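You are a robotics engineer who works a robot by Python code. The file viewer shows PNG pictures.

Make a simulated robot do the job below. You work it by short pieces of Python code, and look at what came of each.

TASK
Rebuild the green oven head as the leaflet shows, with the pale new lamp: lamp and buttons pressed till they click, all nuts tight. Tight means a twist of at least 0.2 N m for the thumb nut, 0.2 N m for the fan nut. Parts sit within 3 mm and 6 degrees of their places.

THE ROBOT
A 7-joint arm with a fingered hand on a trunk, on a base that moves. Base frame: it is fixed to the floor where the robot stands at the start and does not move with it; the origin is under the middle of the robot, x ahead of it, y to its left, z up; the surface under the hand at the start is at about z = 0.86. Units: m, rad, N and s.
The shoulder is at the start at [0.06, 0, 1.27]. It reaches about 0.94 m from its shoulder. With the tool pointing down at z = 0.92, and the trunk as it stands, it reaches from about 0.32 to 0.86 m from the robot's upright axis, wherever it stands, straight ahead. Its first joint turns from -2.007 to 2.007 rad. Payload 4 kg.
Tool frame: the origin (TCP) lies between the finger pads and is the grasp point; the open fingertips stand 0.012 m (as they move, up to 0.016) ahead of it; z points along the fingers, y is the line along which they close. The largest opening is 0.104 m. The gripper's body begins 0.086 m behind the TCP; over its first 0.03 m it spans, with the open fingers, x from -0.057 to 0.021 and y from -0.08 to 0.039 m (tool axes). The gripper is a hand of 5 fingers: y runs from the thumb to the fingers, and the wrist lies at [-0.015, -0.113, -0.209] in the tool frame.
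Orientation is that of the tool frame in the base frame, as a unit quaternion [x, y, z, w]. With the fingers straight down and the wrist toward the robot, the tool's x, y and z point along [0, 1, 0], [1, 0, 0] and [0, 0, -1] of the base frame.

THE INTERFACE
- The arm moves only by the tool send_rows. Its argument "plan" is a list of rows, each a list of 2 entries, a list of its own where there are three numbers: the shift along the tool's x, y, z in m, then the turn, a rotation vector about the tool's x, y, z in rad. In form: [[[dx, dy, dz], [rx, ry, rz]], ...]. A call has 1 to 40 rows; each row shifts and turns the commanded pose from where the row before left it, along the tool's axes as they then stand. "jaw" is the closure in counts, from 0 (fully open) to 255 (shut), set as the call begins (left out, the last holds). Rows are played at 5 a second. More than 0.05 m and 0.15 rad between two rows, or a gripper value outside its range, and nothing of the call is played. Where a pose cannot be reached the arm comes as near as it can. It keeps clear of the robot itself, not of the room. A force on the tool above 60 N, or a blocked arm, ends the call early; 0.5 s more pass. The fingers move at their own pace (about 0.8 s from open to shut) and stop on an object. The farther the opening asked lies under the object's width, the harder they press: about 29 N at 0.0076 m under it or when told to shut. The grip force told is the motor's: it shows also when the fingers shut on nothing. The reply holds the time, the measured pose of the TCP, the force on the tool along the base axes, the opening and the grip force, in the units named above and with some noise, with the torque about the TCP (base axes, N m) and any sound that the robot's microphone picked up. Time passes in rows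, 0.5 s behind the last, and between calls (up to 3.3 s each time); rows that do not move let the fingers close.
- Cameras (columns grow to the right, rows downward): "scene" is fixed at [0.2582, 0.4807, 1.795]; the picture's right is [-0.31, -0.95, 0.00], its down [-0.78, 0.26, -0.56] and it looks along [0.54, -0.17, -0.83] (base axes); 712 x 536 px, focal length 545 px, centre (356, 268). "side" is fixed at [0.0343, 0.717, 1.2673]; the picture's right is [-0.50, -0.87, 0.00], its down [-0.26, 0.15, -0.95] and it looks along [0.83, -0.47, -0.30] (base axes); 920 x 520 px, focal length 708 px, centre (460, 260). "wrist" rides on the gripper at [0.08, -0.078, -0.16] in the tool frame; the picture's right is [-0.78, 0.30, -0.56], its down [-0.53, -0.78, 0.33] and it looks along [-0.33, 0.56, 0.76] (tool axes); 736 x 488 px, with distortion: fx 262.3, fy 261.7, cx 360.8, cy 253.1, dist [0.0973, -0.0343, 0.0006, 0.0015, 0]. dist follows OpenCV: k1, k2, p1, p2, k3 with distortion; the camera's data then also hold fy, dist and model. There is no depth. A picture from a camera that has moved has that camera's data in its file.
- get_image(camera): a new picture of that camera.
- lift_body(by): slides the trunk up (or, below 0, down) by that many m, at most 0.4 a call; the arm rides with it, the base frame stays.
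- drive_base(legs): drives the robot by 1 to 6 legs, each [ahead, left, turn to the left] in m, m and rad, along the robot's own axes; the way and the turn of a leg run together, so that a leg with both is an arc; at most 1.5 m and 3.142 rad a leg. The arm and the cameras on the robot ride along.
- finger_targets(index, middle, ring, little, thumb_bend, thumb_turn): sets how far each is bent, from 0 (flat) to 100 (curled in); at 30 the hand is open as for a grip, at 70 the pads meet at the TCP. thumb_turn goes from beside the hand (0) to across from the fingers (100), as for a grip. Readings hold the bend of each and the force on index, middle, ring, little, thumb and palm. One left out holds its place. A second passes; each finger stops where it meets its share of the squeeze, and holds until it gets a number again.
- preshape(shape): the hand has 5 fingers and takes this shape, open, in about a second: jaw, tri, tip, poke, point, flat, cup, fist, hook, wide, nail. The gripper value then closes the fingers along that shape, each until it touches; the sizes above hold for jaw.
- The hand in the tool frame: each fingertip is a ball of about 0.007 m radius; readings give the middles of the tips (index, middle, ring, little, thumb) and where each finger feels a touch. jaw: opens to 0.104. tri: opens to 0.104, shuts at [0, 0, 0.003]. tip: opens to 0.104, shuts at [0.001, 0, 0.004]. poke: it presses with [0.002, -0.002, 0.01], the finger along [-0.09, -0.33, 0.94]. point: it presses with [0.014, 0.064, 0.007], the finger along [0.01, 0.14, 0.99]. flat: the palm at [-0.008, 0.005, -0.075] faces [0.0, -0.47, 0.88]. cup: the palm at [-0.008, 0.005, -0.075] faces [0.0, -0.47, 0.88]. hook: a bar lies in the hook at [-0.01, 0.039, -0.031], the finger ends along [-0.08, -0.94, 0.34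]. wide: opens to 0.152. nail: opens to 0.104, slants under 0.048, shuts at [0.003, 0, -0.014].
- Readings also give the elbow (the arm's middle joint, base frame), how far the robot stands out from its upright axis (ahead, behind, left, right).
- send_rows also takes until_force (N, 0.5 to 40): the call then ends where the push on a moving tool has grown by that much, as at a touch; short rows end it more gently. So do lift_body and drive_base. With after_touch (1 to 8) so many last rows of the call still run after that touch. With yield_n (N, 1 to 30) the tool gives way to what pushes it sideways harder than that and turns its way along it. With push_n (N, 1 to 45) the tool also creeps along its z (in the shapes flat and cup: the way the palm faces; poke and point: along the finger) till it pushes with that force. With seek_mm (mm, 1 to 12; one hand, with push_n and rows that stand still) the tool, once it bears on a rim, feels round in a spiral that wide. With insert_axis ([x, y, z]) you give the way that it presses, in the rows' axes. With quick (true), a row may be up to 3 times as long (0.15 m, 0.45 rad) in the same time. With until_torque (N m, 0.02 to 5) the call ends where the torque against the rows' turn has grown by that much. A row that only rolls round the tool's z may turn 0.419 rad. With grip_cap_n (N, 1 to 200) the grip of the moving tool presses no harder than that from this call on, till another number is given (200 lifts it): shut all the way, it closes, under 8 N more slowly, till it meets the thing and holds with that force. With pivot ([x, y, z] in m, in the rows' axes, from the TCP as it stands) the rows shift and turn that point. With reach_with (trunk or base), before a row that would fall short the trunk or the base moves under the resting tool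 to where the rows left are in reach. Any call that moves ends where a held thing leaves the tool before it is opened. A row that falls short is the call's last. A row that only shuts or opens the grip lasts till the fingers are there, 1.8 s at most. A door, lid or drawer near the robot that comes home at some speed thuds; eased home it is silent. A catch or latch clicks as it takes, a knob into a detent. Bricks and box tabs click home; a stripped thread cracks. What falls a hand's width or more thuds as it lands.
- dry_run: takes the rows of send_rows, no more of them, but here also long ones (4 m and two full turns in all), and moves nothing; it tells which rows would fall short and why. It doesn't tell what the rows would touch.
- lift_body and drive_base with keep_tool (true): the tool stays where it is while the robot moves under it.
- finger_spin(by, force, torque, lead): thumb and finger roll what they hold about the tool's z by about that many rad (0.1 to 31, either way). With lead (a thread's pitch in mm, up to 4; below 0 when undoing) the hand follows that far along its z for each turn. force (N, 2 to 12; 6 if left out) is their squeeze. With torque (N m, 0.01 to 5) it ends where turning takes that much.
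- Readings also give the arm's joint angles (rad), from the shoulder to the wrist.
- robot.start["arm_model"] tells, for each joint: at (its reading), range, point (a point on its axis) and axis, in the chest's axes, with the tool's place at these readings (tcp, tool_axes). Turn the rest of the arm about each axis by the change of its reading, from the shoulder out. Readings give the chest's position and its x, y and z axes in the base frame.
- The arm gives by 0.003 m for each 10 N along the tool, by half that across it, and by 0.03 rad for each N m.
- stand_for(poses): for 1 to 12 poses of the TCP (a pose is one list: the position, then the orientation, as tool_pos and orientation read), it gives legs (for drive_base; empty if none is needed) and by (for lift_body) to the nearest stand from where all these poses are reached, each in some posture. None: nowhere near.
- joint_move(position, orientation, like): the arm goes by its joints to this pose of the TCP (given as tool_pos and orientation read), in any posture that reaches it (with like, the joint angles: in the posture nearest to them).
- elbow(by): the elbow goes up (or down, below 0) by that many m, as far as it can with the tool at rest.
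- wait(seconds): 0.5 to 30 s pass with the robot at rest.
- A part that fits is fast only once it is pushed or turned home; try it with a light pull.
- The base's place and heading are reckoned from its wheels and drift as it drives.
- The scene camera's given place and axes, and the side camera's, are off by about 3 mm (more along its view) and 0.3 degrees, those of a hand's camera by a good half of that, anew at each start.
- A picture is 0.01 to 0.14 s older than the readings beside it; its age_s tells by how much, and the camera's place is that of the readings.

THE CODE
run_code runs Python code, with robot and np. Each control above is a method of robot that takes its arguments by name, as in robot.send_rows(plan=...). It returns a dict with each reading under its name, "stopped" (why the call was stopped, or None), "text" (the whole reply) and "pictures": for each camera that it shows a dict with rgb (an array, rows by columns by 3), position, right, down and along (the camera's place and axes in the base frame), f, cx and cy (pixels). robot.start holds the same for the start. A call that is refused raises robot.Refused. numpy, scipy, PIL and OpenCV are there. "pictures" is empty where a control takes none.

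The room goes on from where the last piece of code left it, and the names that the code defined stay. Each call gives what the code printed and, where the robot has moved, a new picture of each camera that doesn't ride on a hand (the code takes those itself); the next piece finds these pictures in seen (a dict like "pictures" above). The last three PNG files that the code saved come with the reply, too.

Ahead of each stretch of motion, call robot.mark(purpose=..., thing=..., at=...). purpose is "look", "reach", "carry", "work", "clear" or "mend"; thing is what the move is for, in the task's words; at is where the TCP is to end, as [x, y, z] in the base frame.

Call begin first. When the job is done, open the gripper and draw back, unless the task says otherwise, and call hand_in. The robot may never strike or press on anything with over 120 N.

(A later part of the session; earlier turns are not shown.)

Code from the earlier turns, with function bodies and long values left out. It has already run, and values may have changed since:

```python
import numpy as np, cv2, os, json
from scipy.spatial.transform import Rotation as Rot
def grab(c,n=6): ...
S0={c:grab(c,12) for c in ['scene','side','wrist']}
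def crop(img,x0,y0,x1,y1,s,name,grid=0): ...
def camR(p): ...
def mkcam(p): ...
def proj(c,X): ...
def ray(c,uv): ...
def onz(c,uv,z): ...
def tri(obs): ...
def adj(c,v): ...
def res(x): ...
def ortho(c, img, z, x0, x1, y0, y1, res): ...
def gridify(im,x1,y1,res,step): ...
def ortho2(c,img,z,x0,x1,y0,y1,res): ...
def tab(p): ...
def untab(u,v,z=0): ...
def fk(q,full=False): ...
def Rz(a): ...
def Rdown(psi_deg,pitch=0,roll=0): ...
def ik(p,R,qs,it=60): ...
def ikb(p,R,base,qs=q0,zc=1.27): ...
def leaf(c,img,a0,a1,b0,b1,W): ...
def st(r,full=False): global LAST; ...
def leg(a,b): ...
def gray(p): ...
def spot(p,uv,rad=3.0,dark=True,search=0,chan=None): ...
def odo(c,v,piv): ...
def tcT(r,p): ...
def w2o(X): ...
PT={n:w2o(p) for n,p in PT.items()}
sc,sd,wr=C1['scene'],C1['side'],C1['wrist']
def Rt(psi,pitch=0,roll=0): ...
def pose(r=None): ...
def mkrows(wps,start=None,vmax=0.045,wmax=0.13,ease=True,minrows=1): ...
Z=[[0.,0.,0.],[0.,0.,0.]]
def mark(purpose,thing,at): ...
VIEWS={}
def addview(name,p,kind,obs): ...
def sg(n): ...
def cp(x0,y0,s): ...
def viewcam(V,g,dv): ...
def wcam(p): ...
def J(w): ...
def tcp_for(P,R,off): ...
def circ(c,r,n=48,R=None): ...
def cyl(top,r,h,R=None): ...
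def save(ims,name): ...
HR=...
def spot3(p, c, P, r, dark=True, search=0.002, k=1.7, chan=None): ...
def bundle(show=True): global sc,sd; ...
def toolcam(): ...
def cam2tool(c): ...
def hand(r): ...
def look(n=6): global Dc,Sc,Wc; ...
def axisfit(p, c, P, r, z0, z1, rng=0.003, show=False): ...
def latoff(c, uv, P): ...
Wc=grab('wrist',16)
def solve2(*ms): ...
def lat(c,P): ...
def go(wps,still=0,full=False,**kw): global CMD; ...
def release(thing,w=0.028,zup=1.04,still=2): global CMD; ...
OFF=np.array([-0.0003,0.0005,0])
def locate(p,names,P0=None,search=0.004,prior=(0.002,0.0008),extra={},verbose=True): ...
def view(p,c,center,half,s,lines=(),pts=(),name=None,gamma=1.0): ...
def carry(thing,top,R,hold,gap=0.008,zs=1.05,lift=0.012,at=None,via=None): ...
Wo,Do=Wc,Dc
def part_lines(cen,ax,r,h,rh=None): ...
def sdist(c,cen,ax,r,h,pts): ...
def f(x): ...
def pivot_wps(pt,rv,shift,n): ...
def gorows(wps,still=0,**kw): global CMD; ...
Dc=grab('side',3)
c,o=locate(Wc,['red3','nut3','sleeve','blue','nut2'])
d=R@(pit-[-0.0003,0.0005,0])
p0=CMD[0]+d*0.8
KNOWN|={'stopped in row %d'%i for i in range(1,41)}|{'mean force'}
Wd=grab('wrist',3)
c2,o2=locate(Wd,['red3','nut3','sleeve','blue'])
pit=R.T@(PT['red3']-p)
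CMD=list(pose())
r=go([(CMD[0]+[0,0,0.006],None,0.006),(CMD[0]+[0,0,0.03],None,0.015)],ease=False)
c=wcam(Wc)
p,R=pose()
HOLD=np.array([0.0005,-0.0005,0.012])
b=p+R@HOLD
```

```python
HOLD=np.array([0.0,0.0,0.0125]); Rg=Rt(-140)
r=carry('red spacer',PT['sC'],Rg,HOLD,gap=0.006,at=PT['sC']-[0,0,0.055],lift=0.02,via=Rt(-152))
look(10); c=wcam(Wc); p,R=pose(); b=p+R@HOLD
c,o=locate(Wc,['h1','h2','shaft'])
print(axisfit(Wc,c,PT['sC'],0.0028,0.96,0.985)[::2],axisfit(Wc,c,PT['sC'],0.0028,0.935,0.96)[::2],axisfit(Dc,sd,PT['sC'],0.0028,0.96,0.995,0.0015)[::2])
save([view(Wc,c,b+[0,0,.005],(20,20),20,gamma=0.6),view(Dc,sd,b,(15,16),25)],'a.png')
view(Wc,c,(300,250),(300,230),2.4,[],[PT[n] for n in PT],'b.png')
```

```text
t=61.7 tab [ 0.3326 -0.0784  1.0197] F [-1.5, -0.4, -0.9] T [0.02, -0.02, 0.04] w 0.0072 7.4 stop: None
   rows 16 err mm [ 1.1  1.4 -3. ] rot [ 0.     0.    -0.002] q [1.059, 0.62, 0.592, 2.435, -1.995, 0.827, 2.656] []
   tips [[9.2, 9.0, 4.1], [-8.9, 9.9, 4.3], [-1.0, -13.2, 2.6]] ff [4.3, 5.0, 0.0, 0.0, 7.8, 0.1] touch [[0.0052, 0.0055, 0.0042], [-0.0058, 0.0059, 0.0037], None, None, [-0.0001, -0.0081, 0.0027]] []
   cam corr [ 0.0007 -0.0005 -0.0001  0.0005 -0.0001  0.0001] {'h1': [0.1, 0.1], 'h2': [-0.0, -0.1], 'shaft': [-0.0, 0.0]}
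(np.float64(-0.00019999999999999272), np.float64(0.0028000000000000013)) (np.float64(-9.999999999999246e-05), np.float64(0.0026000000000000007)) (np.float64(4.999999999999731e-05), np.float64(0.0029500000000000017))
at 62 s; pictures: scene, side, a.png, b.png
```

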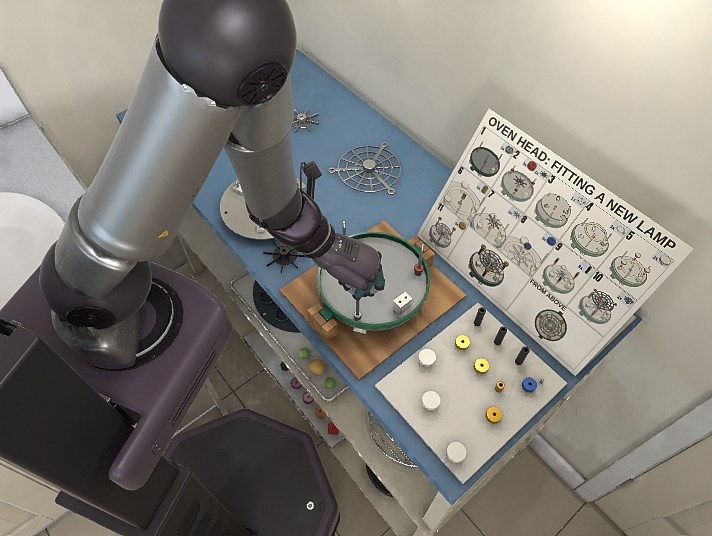

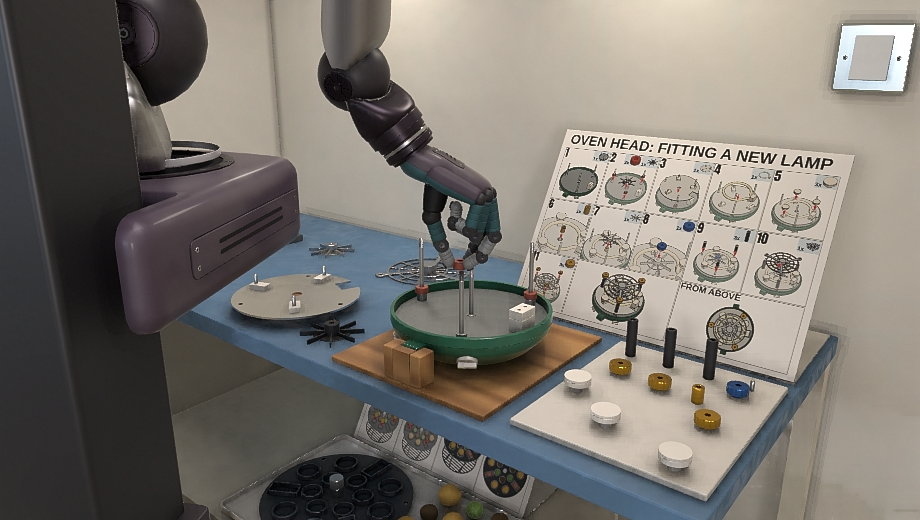

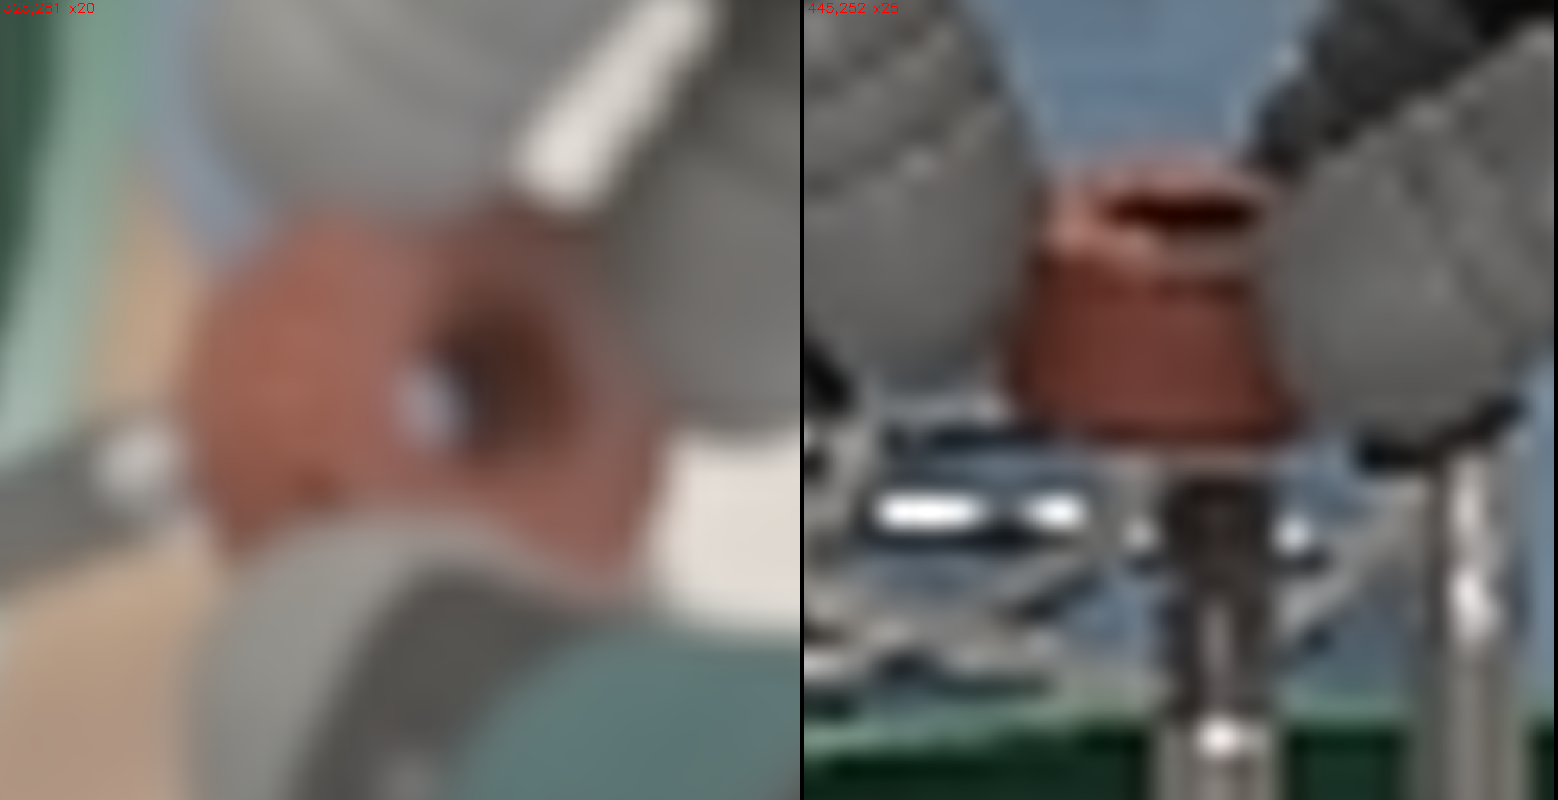

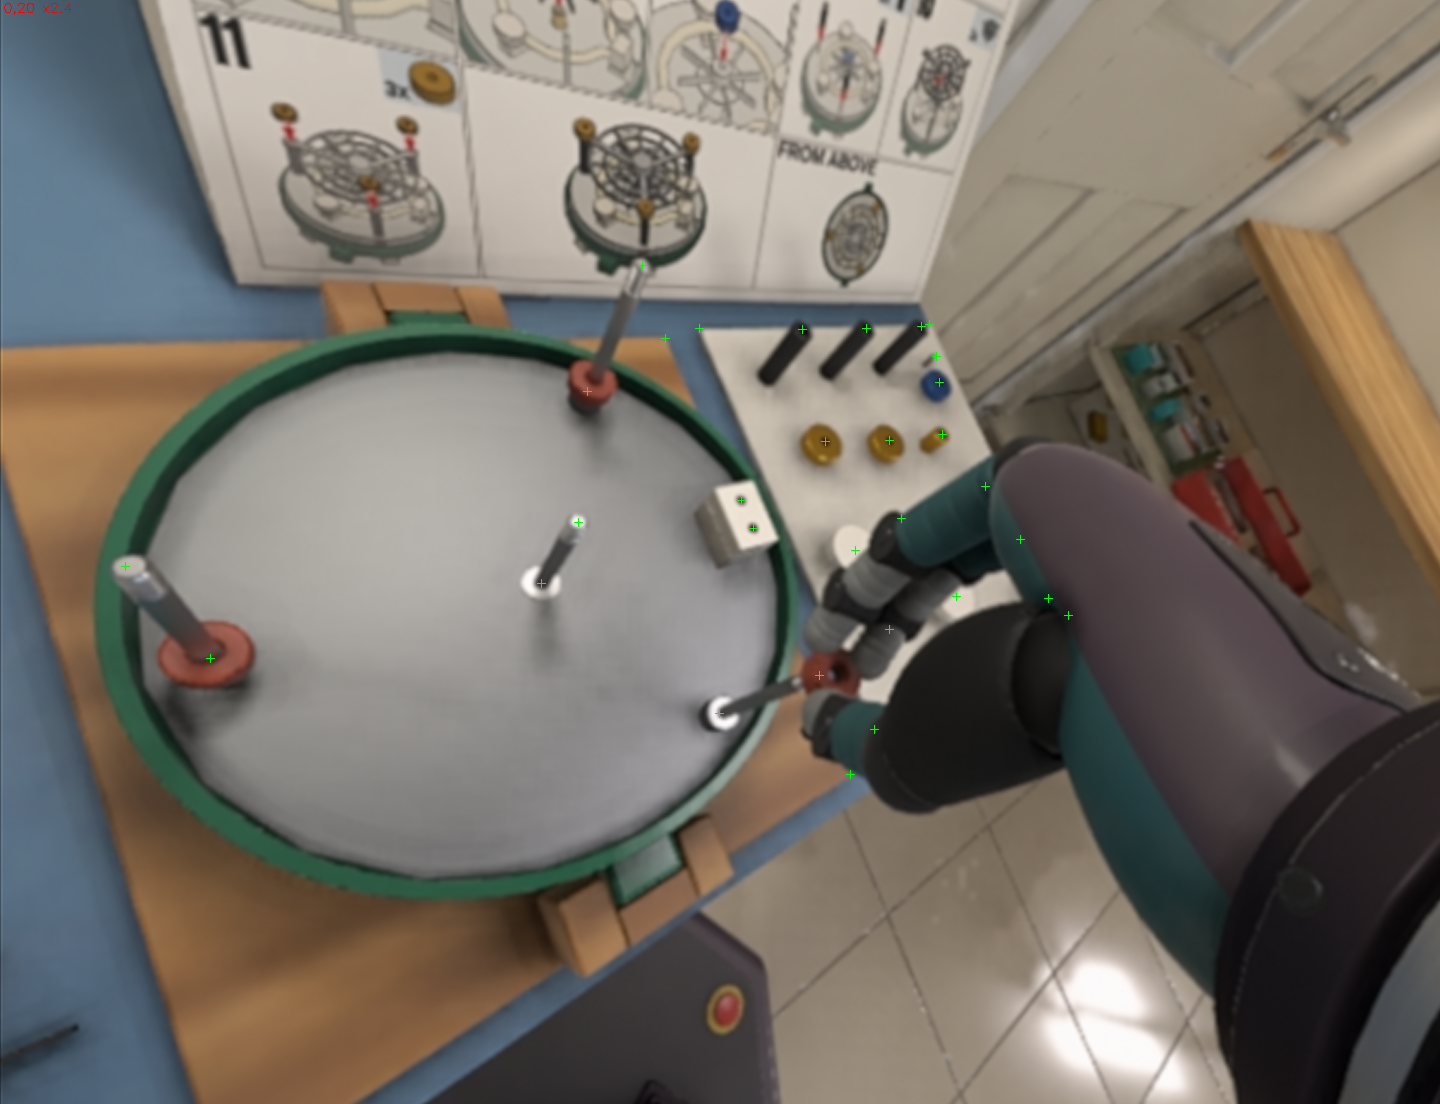

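```python
a=cp(326,281,20); a2=cp(445-804/25,252,25)
def org(c,P,half): 
    uv=proj(c,P); hx,hy=(half,half) if np.isscalar(half) else half; return int(uv[0]-hx),int(uv[1]-hy)
print(org(c,b+[0,0,.005],20),org(sd,b,(15,16)))
a=cp(*org(c,b+[0,0,.005],20),20)
l1,l2=latoff(c,a(488,372),PT['sC']),latoff(c,a(432,402),PT['sC']); l3,l4=latoff(sd,a2(1181,213),PT['sC']),latoff(sd,a2(1157,410),PT['sC']); print(l1,l2,l3,l4)
e=solve2((l2[0]+0.00015,lat(c,PT['sC'])),(0.75*l4[0]+0.25*l3[0],lat(sd,PT['sC']))); print(e)
```

```text
(325, 281) (445, 252)
(np.float64(0.0007359295465991553), np.float64(1.0156323034610795)) (np.float64(0.0010550197928806187), np.float64(1.0113977955941567)) (np.float64(-0.0017413565621668362), np.float64(1.0169307023167202)) (np.float64(-0.002851810246835772), np.float64(1.0071543346543923))
[0.0019 0.0019 0.    ]
at 62 s; pictures: none, as the robot has not moved
```

```python
p0=CMD[0]-e
r=go([(p0-[0,0,0.0005],None,0.0014),(p0-[0,0,0.009],None,0.0015),(p0-[0,0,0.071],None,0.005)],ease=False,until_force=3.5); hand(r)
look(3); c=wcam(Wc); p,R=pose(); b=p+R@HOLD
save([view(Wc,c,b,(40,40),8),view(Dc,sd,b+[0,0,0.02],(40,50),8)],'a.png')
```

```text
t=64.5 tab [ 0.3286 -0.0802  1.0028] F [0.7, 0.4, 0.0] T [0.02, -0.01, -0.05] w 0.0057 8.3 stop: stopped in row 12: the force on the tool changed by as much as was asked; the commanded pose now lies on the row's line, as far along as the tool got
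   rows 21 err mm [ 0.   0.2 51.1] rot [ 0.     0.    -0.002] q [1.052, 0.696, 0.564, 2.417, -2.072, 0.862, 2.709] []
   CMD reset
   tips [[9.2, 9.0, 4.1], [-8.9, 8.1, 3.9], [-0.2, -16.1, 2.9]] ff [5.1, 3.6, 0.0, 0.0, 7.8, 0.0] touch [[0.006, 0.0053, 0.0042], [-0.0051, 0.0061, 0.0038], None, None, [-0.0002, -0.0088, 0.0025]] []
at 65 s; pictures: scene, side, a.png
```

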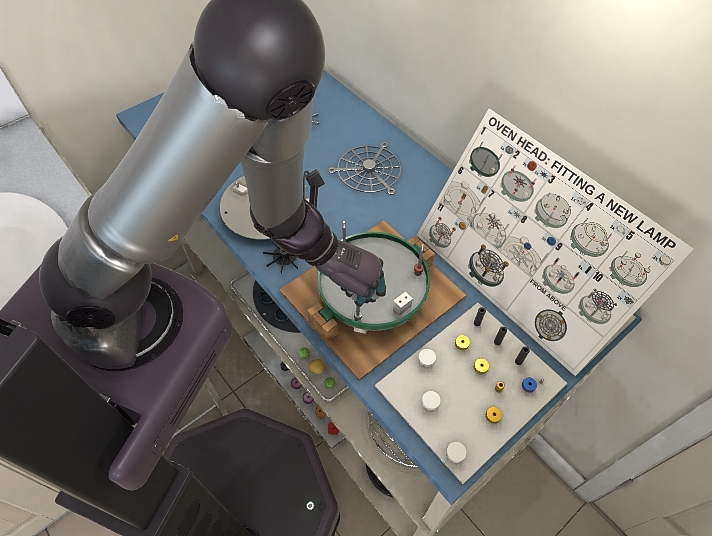

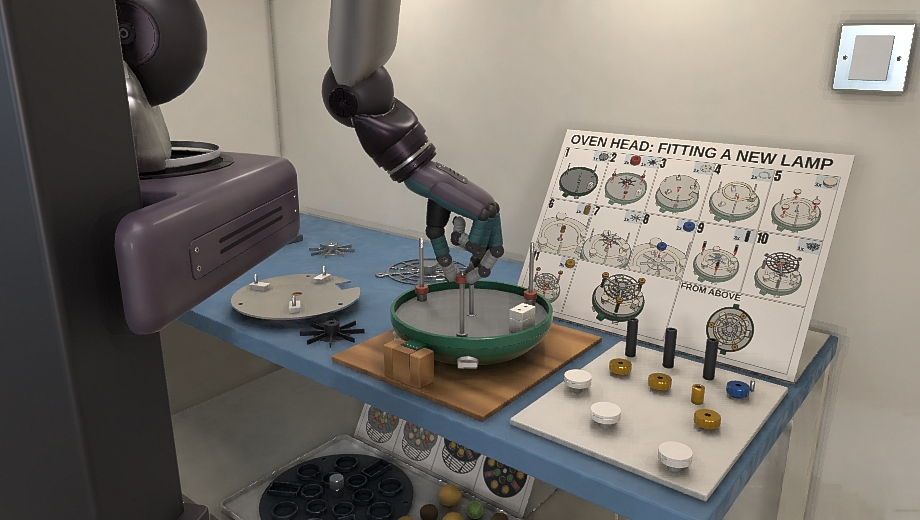

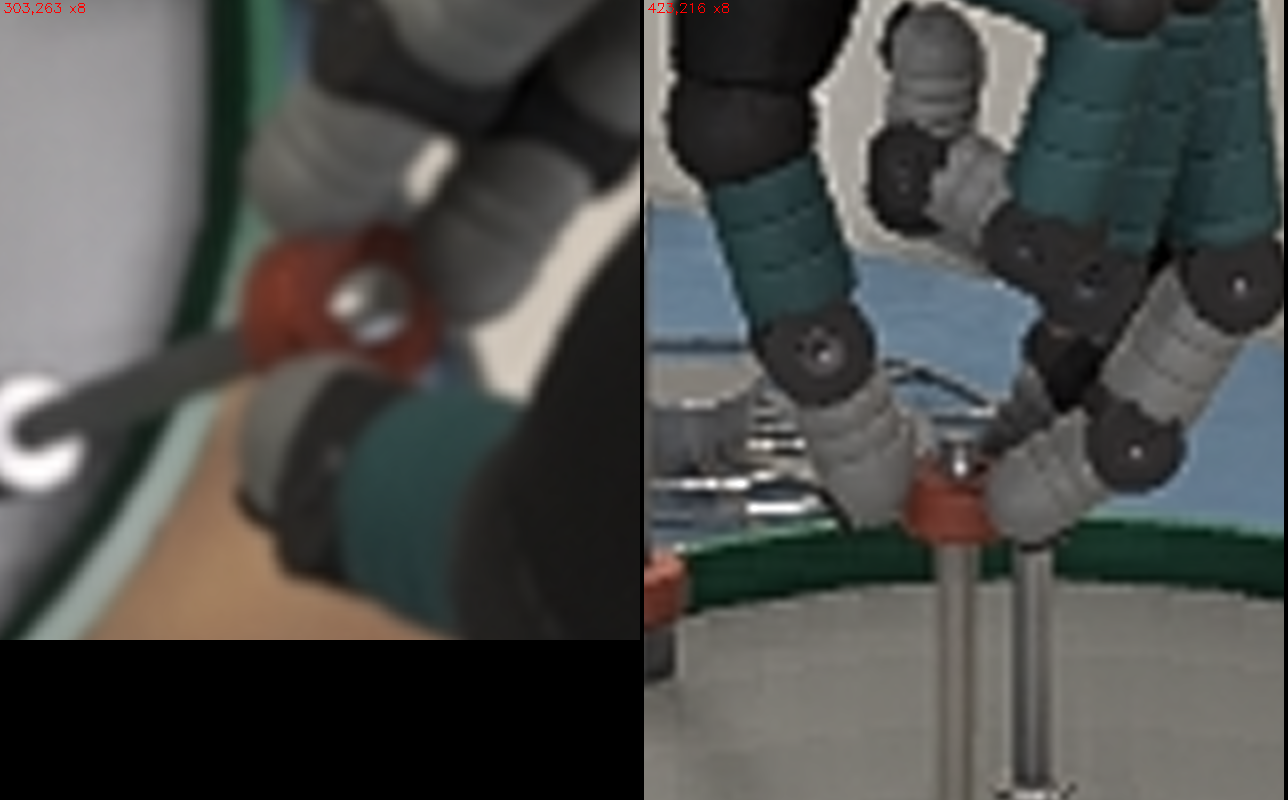

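```python
def go(wps,still=0,full=False,**kw):
    global CMD
    mk={k:kw.pop(k) for k in ['vmax','wmax','ease','minrows'] if k in kw}
    rows,end=mkrows(wps,**mk)
    r=robot.send_rows(plan=rows+[Z]*still,**kw); st(r,full)
    p,R=pose(r); e=p-end[0]; er=Rot.from_matrix(R@end[1].T).as_rotvec()
    print('   rows',len(rows),'err mm',np.round(e*1e3,1),'rot',np.round(er,3),'q',r['joint angles'],[(k,v) for k,v in r.items() if k not in KNOWN])
    if r['stopped']:
        q,Q=CMD; best=(9,None,None)
        for d,w in rows:
            qn=q+Q@np.array(d); Qn=Q@Rot.from_rotvec(w).as_matrix(); t=np.clip((p-q)@(qn-q)/max(1e-12,(qn-q)@(qn-q)),0,1); x=q+t*(qn-q)
            if np.linalg.norm(x-p)<best[0]: best=(np.linalg.norm(x-p),x,Q@Rot.from_rotvec(np.array(w)*t).as_matrix())
            q,Q=qn,Qn
        CMD=[best[1],best[2]] if best[0]<0.004 else [p,R]
    elif np.linalg.norm(e)>0.006: CMD=[p,R]; print('   CMD reset')
    else: CMD=list(end)
    return r
d=CMD[1]@np.array([0,-0.0012,0]); d[2]=0; p0=CMD[0]+d
r=go([(p0-[0,0,0.003],None,0.003),([p0[0],p0[1],0.949],None,0.005)],ease=False,until_force=7); hand(r)
if not r['stopped']:
    r=release('red spacer',w=0.032,zup=1.035)
Dc=grab('side',3); save([view(Dc,sd,PT['cS'],(110,70),6)],'a.png')
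save([view(S0['side'],sd,PT['bfan'],(38,24),18,cyl(PT['bfan'],0.009,0.018)+[circ(PT['bfan']*[1,1,0]+[0,0,0.869],0.0475),circ(PT['bfan']*[1,1,0]+[0,0,0.861],0.0475)],gamma=0.5)],'b.png')
```

```text
t=67.5 tab [ 0.3303 -0.0791  0.9504] F [-0.9, 0.3, 0.1] T [0.0, 0.0, 0.0] w 0.0079 8.1 stop: None
   rows 12 err mm [0.6 0.5 1.4] rot [ 0.  0. -0.] q [1.014, 0.922, 0.497, 2.367, -2.244, 0.983, 2.845] []
   tips [[9.2, 9.0, 4.1], [-7.5, 9.3, 4.5], [-1.1, -13.8, 2.5]] ff [5.1, 5.9, 0.0, 0.1, 7.6, 0.1] touch [[0.0061, 0.0065, 0.0043], [-0.0042, 0.0058, 0.0044], None, None, [0.0006, -0.0091, 0.0032]] []
t=70.1 tab [ 0.3311 -0.0796  1.0358] F [-0.3, 0.3, 0.2] T [-0.03, -0.02, -0.01] w 0.0321 0.0 stop: None
[]
at 70 s; pictures: scene, side, a.png, b.png
```

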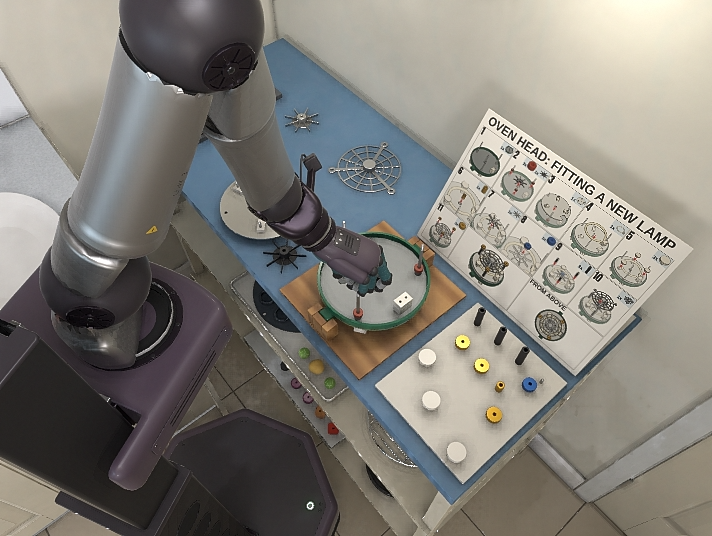

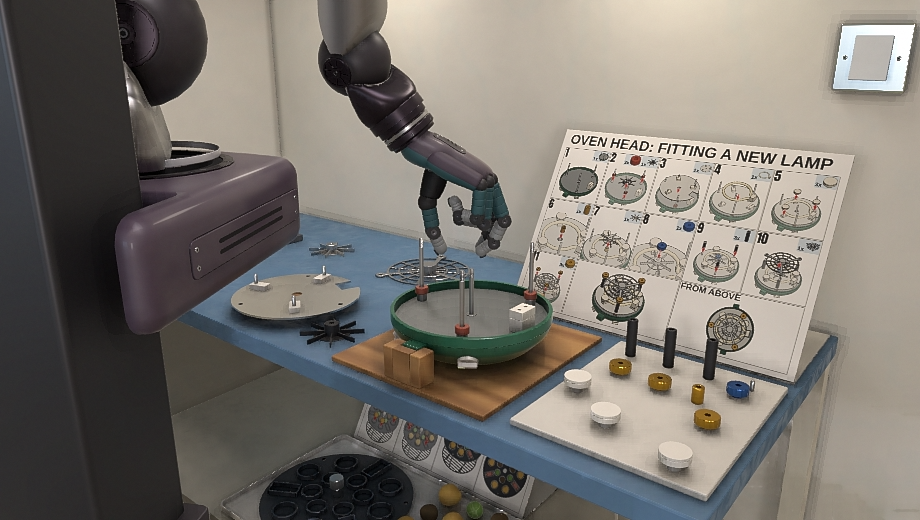

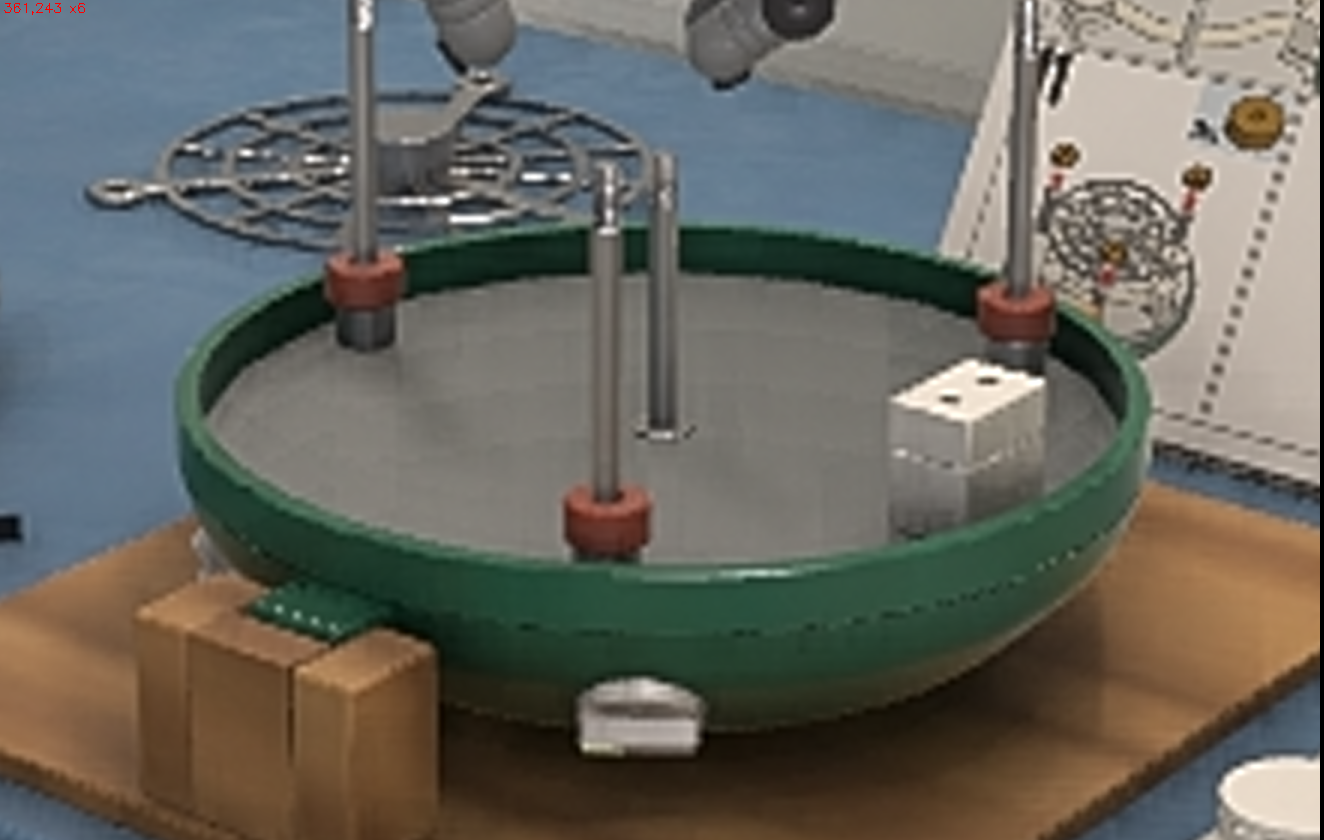

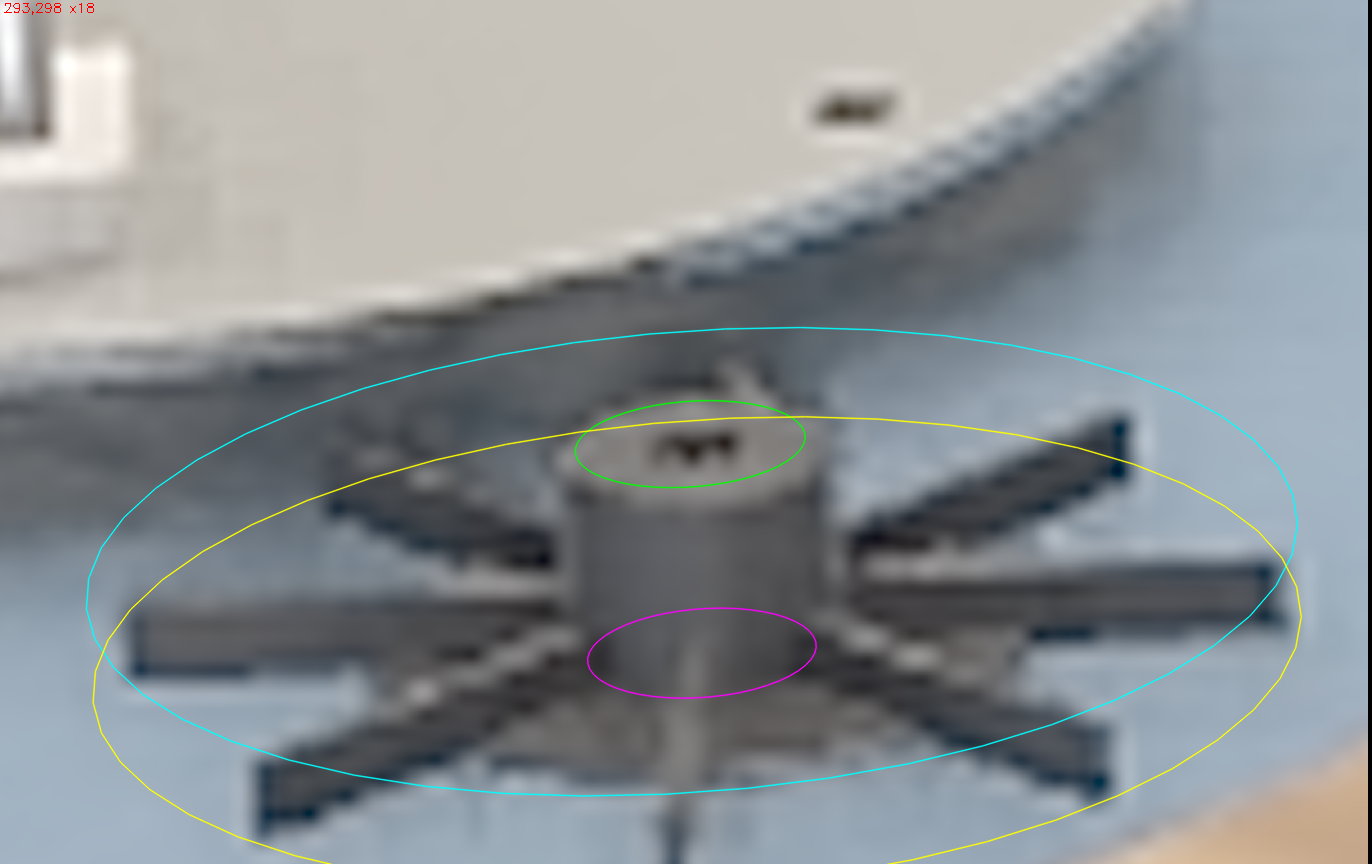

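```python
Rg=Rt(-120); HR['bfan']=0.0033
g=tcp_for([*PT['bfan'][:2],0.8795],Rg,OFF)
wp=[(untab(0.47,-0.07,1.04),Rt(-128)),(untab(0.555,-0.075,1.0),Rg),(g+[0,0,0.05],Rg),(g+[0,0,0.018],Rg,0.02)]
print(robot.dry_run(plan=mkrows(wp)[0])['text'])
mark('reach','black cooling fan',g)
r=go(wp,vmax=0.045,still=1)
look(8)
c,o=locate(Wc,['p2','p1','p3'])
uv,s=spot3(Wc,c,PT['bfan'],0.0033,search=0.004); print(s,tab(onz(c,uv,PT['bfan'][2])),tab(PT['bfan']))
p,R=cam2tool(c); print('part in tool',R.T@(onz(c,uv,PT['bfan'][2])-p),'true-cmd',p-CMD[0])
view(Wc,c,(368,244),(368,244),2,[],[PT[n] for n in PT],'a.png')
save([view(Wc,c,PT['bfan'],(60,60),8,cyl(PT['bfan'],0.0103,0.01),gamma=0.5)],'b.png'); W9=Wc
```

```text
every row is in reach
fingertips at the last pose, as now bent (base frame): [[0.949, 0.391, 0.893], [0.932, 0.393, 0.893], [0.921, 0.425, 0.953], [0.91, 0.429, 0.958], [0.948, 0.439, 0.894]]
t=72.7 tab [ 0.5666 -0.0733  0.8982] F [-0.5, -0.4, -0.4] T [-0.01, 0.01, -0.01] w 0.0321 0.1 stop: None
   rows 10 err mm [0.  2.1 0.7] rot [0.    0.    0.002] q [0.346, 1.176, 0.597, 2.147, -2.03, 1.169, 2.899] []
   cam corr [-0.0007 -0.0001 -0.0002 -0.0002  0.0005 -0.0002] {'p2': [-0.0, 0.0]}
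21.85700035095215 [ 0.5645 -0.0756  0.8782] [ 0.5652 -0.0756  0.8782]
part in tool [-0.0003  0.0024  0.0194] true-cmd [-0.0004  0.0016  0.0001]
at 73 s; pictures: scene, side, a.png, b.png
```

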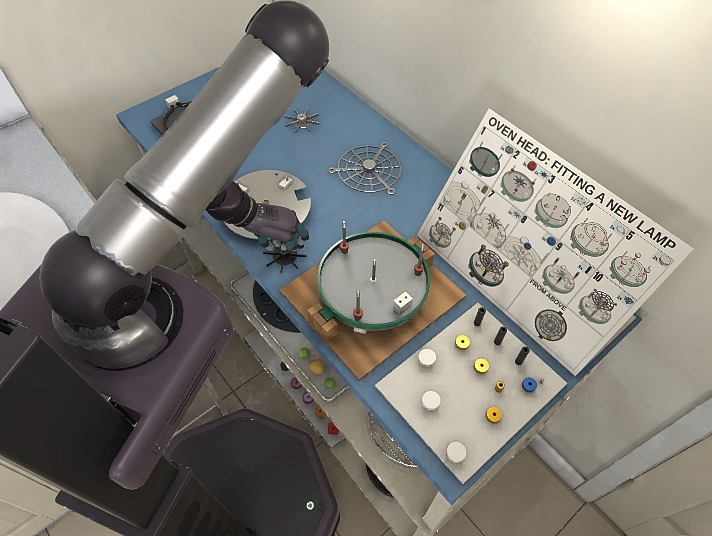

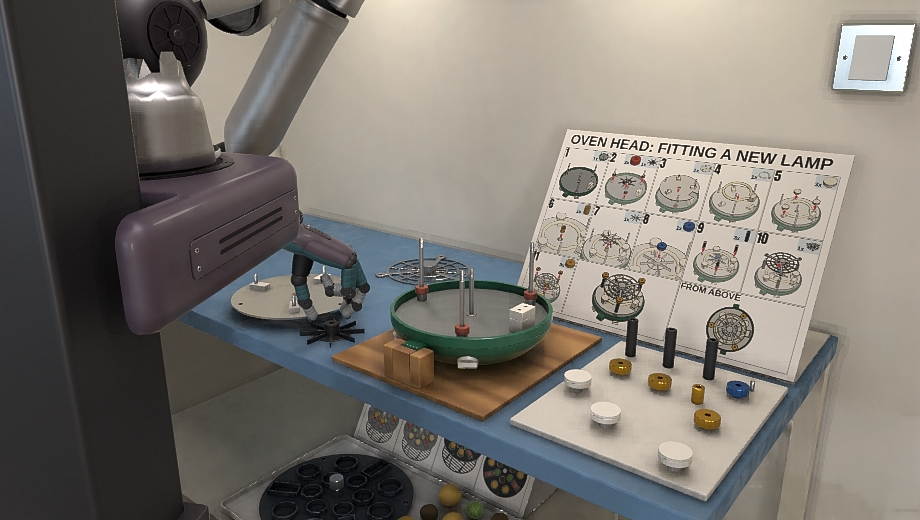

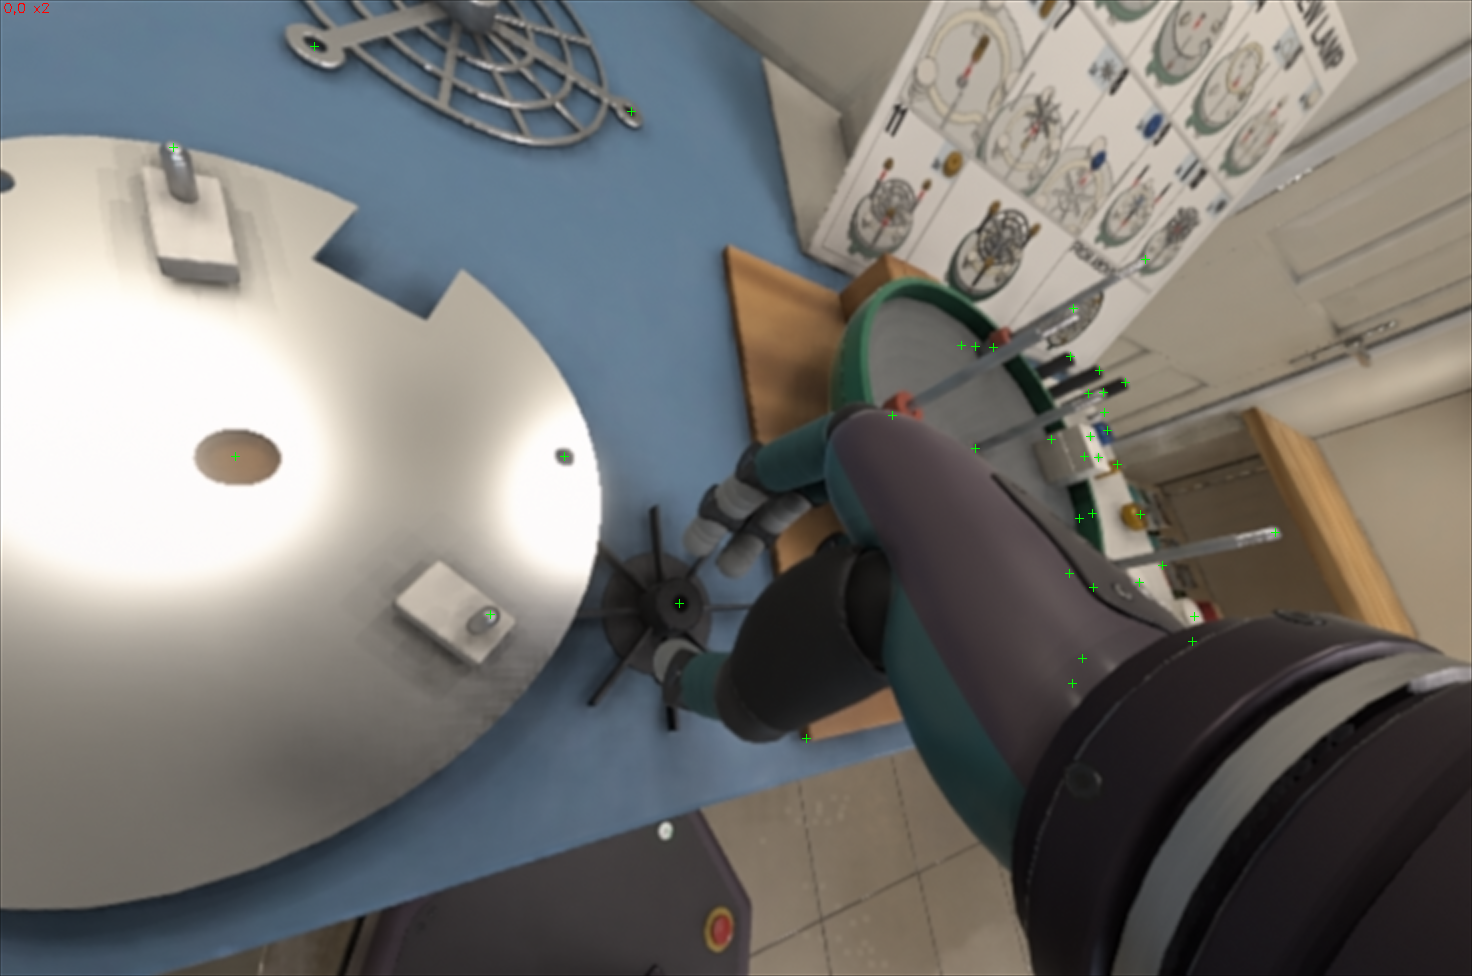

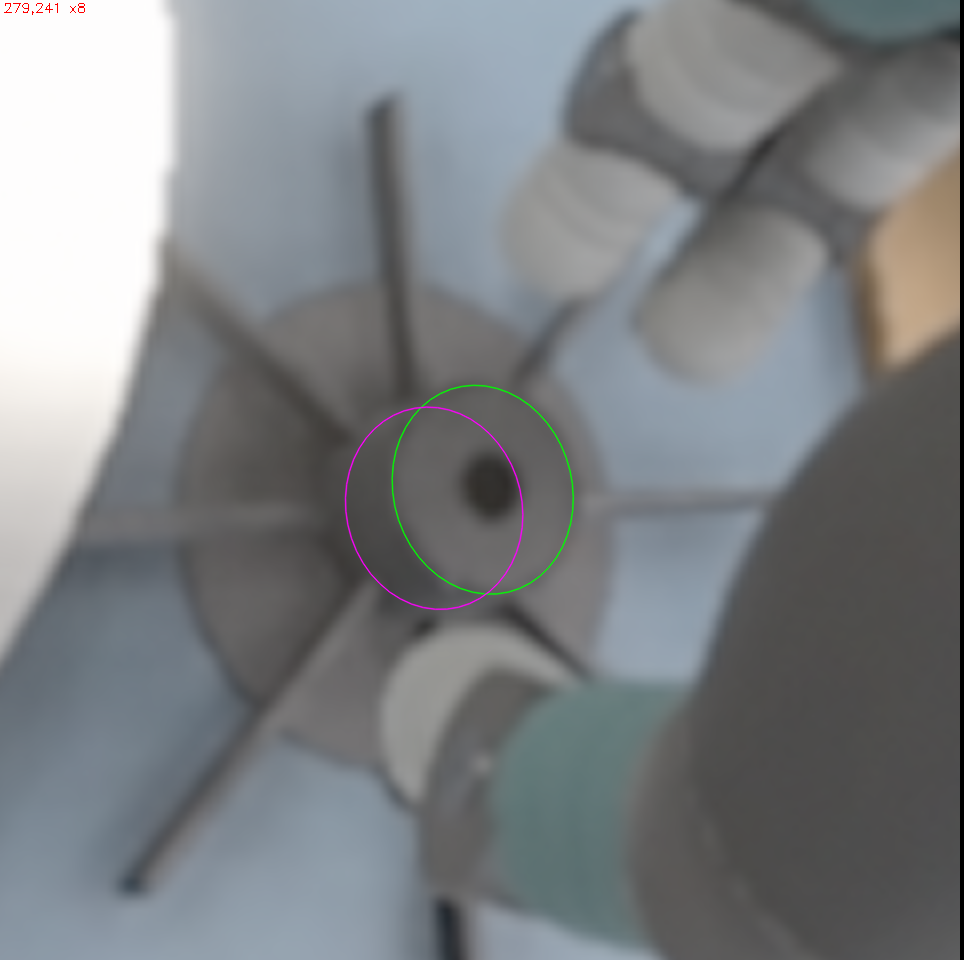

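```python
pit=R.T@(onz(c,uv,PT['bfan'][2])-p)
d=R@(pit-[0,0.0005,0]); d[2]=0; p0=CMD[0]+d*0.4
r=go([([p0[0],p0[1],0.882],None,0.005),([p0[0],p0[1],0.8755],None,0.0009)],ease=False,until_force=2.5); hand(r)
Wd=grab('wrist',4); c2,o2=locate(Wd,['p2']); p,R=cam2tool(c2); uv,s=spot3(Wd,c2,PT['bfan'],0.0033,search=0.004); pit=R.T@(onz(c2,uv,PT['bfan'][2])-p); print('part in tool',pit,'true-cmd',p-CMD[0])
if abs(pit[0])<0.002 and abs(pit[1])<0.003 and pit[2]<0.0025:
    r=st(robot.send_rows(plan=[Z]*5,jaw=255,grip_cap_n=10)); hand(r)
look(4); c=wcam(Wc)
save([view(Wc,c,PT['bfan'],(40,45),9,cyl(PT['bfan'],0.0103,0.01),gamma=.6),view(Dc,sd,PT['bfan'],(38,35),10,cyl(PT['bfan'],0.0103,0.01),gamma=.6)],'a.png')
```

```text
t=75.1 tab [ 0.5662 -0.0737  0.8793] F [0.4, 0.2, 0.6] T [-0.05, -0.04, -0.02] w 0.0321 0.0 stop: stopped in row 10: the force on the tool changed by as much as was asked; the commanded pose now lies on the row's line, as far along as the tool got
   rows 11 err mm [0.1 2.4 3.8] rot [0.    0.002 0.002] q [0.333, 1.227, 0.569, 2.117, -2.066, 1.169, 2.922] []
   tips [[7.6, 22.7, 4.2], [-9.1, 22.9, 4.1], [0.1, -24.6, 2.9]] ff [1.2, 0.0, 0.1, 0.0, 0.1, 0.0] touch [[0.0116, 0.0237, 0.0119], None, None, None, None] []
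   cam corr [ 0.0006 -0.0003  0.0001  0.0004 -0.0003  0.0001] {'p2': [-0.0, -0.0]}
part in tool [-0.0007  0.0016  0.0024] true-cmd [-0.0001  0.0017  0.0014]
t=76.9 tab [ 0.5663 -0.0736  0.8794] F [-0.3, 0.8, 2.1] T [-0.09, 0.02, 0.01] w 0.01 9.3 stop: None
   tips [[9.4, 6.7, 3.6], [-9.8, 8.2, 3.6], [-0.8, -21.4, 3.1]] ff [6.0, 4.2, 0.0, 0.0, 8.4, 0.0] touch [[0.005, 0.0062, 0.0062], [-0.006, 0.0038, 0.0033], None, None, [0.001, -0.0156, 0.003]] []
at 77 s; pictures: scene, side, a.png
```

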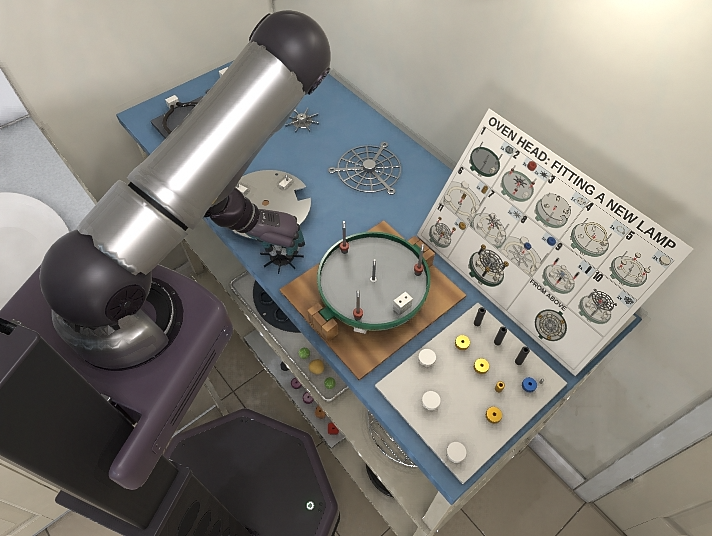

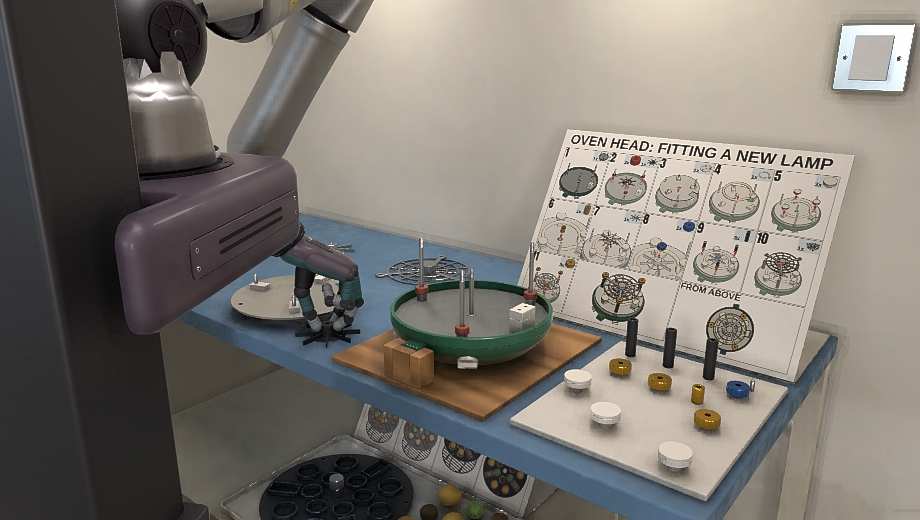

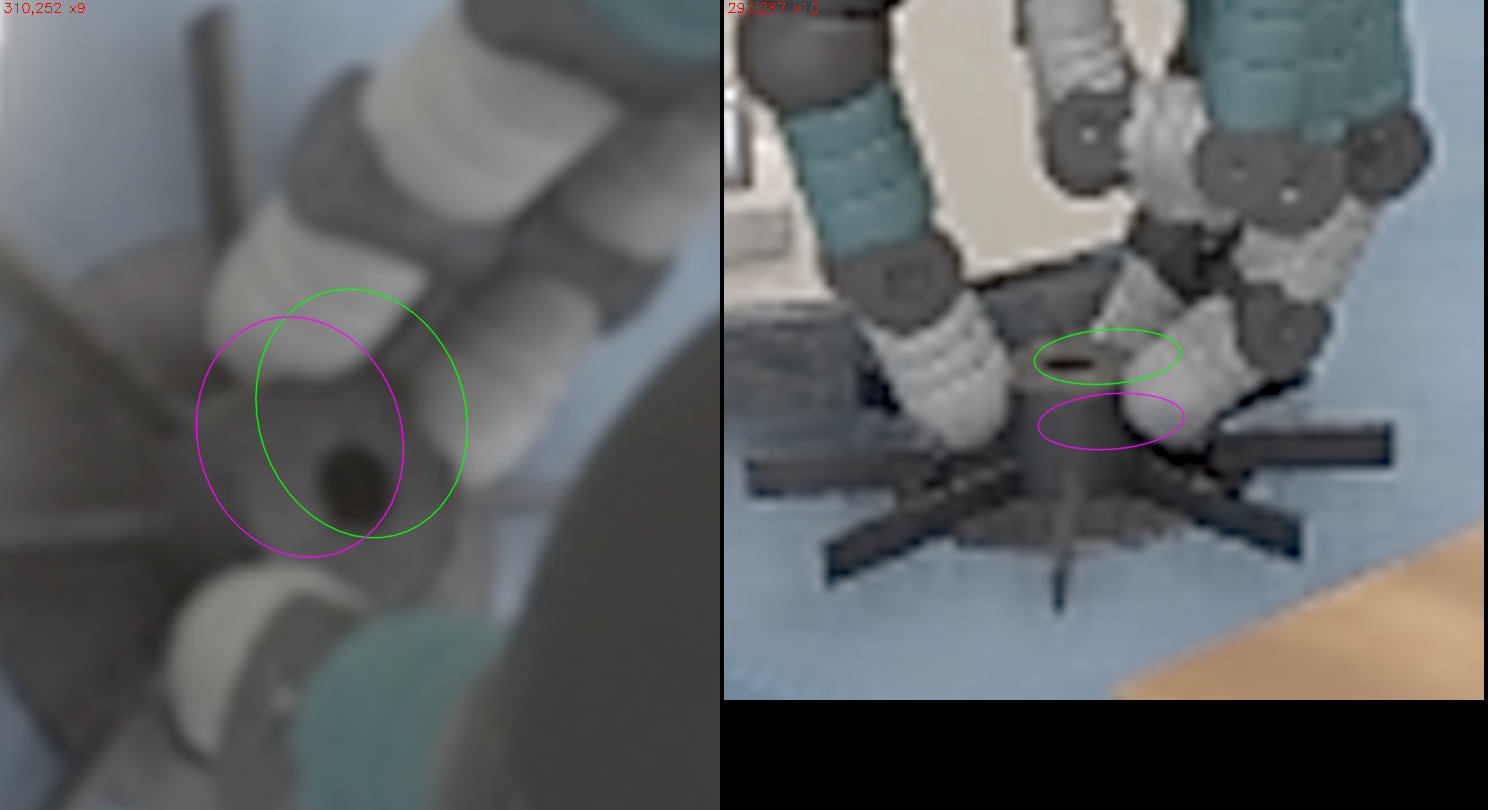

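```python
mark('carry','black cooling fan',PT['cS']+[0,0,0.02])
r=go([(CMD[0]+[0,0,0.006],None,0.006),(CMD[0]+[0,0,0.03],None,0.015)],ease=False); hand(r)
look(6); c=wcam(Wc); p,R=pose(); HOLD=np.array([0.0,-0.005,0.020]); b=p+R@HOLD
L=cyl(b+[0,0,.018],0.0103,0.01)+[circ(b+[0,0,0.001],0.025),circ(b+[0,0,0.008],0.045)]
save([view(Wc,c,b,(60,60),6,L,gamma=.6),view(Dc,sd,b,(40,35),10,L,gamma=.6)],'a.png')
```

```text
t=78.1 tab [ 0.5665 -0.0747  0.9084] F [0.3, -0.6, -1.5] T [-0.01, 0.03, 0.01] w 0.01 10.2 stop: None
   rows 3 err mm [ 0.7  1.6 -0.9] rot [0.    0.002 0.002] q [0.351, 1.138, 0.606, 2.162, -2.002, 1.159, 2.88] []
   tips [[9.1, 7.1, 3.8], [-9.8, 8.2, 3.6], [-0.5, -20.7, 3.1]] ff [5.4, 6.5, 0.0, 0.1, 9.2, 0.0] touch [[0.0055, 0.005, 0.0039], [-0.0052, 0.0045, 0.0065], None, None, [0.0006, -0.0149, 0.0033]] []
at 78 s; pictures: scene, side, a.png
```

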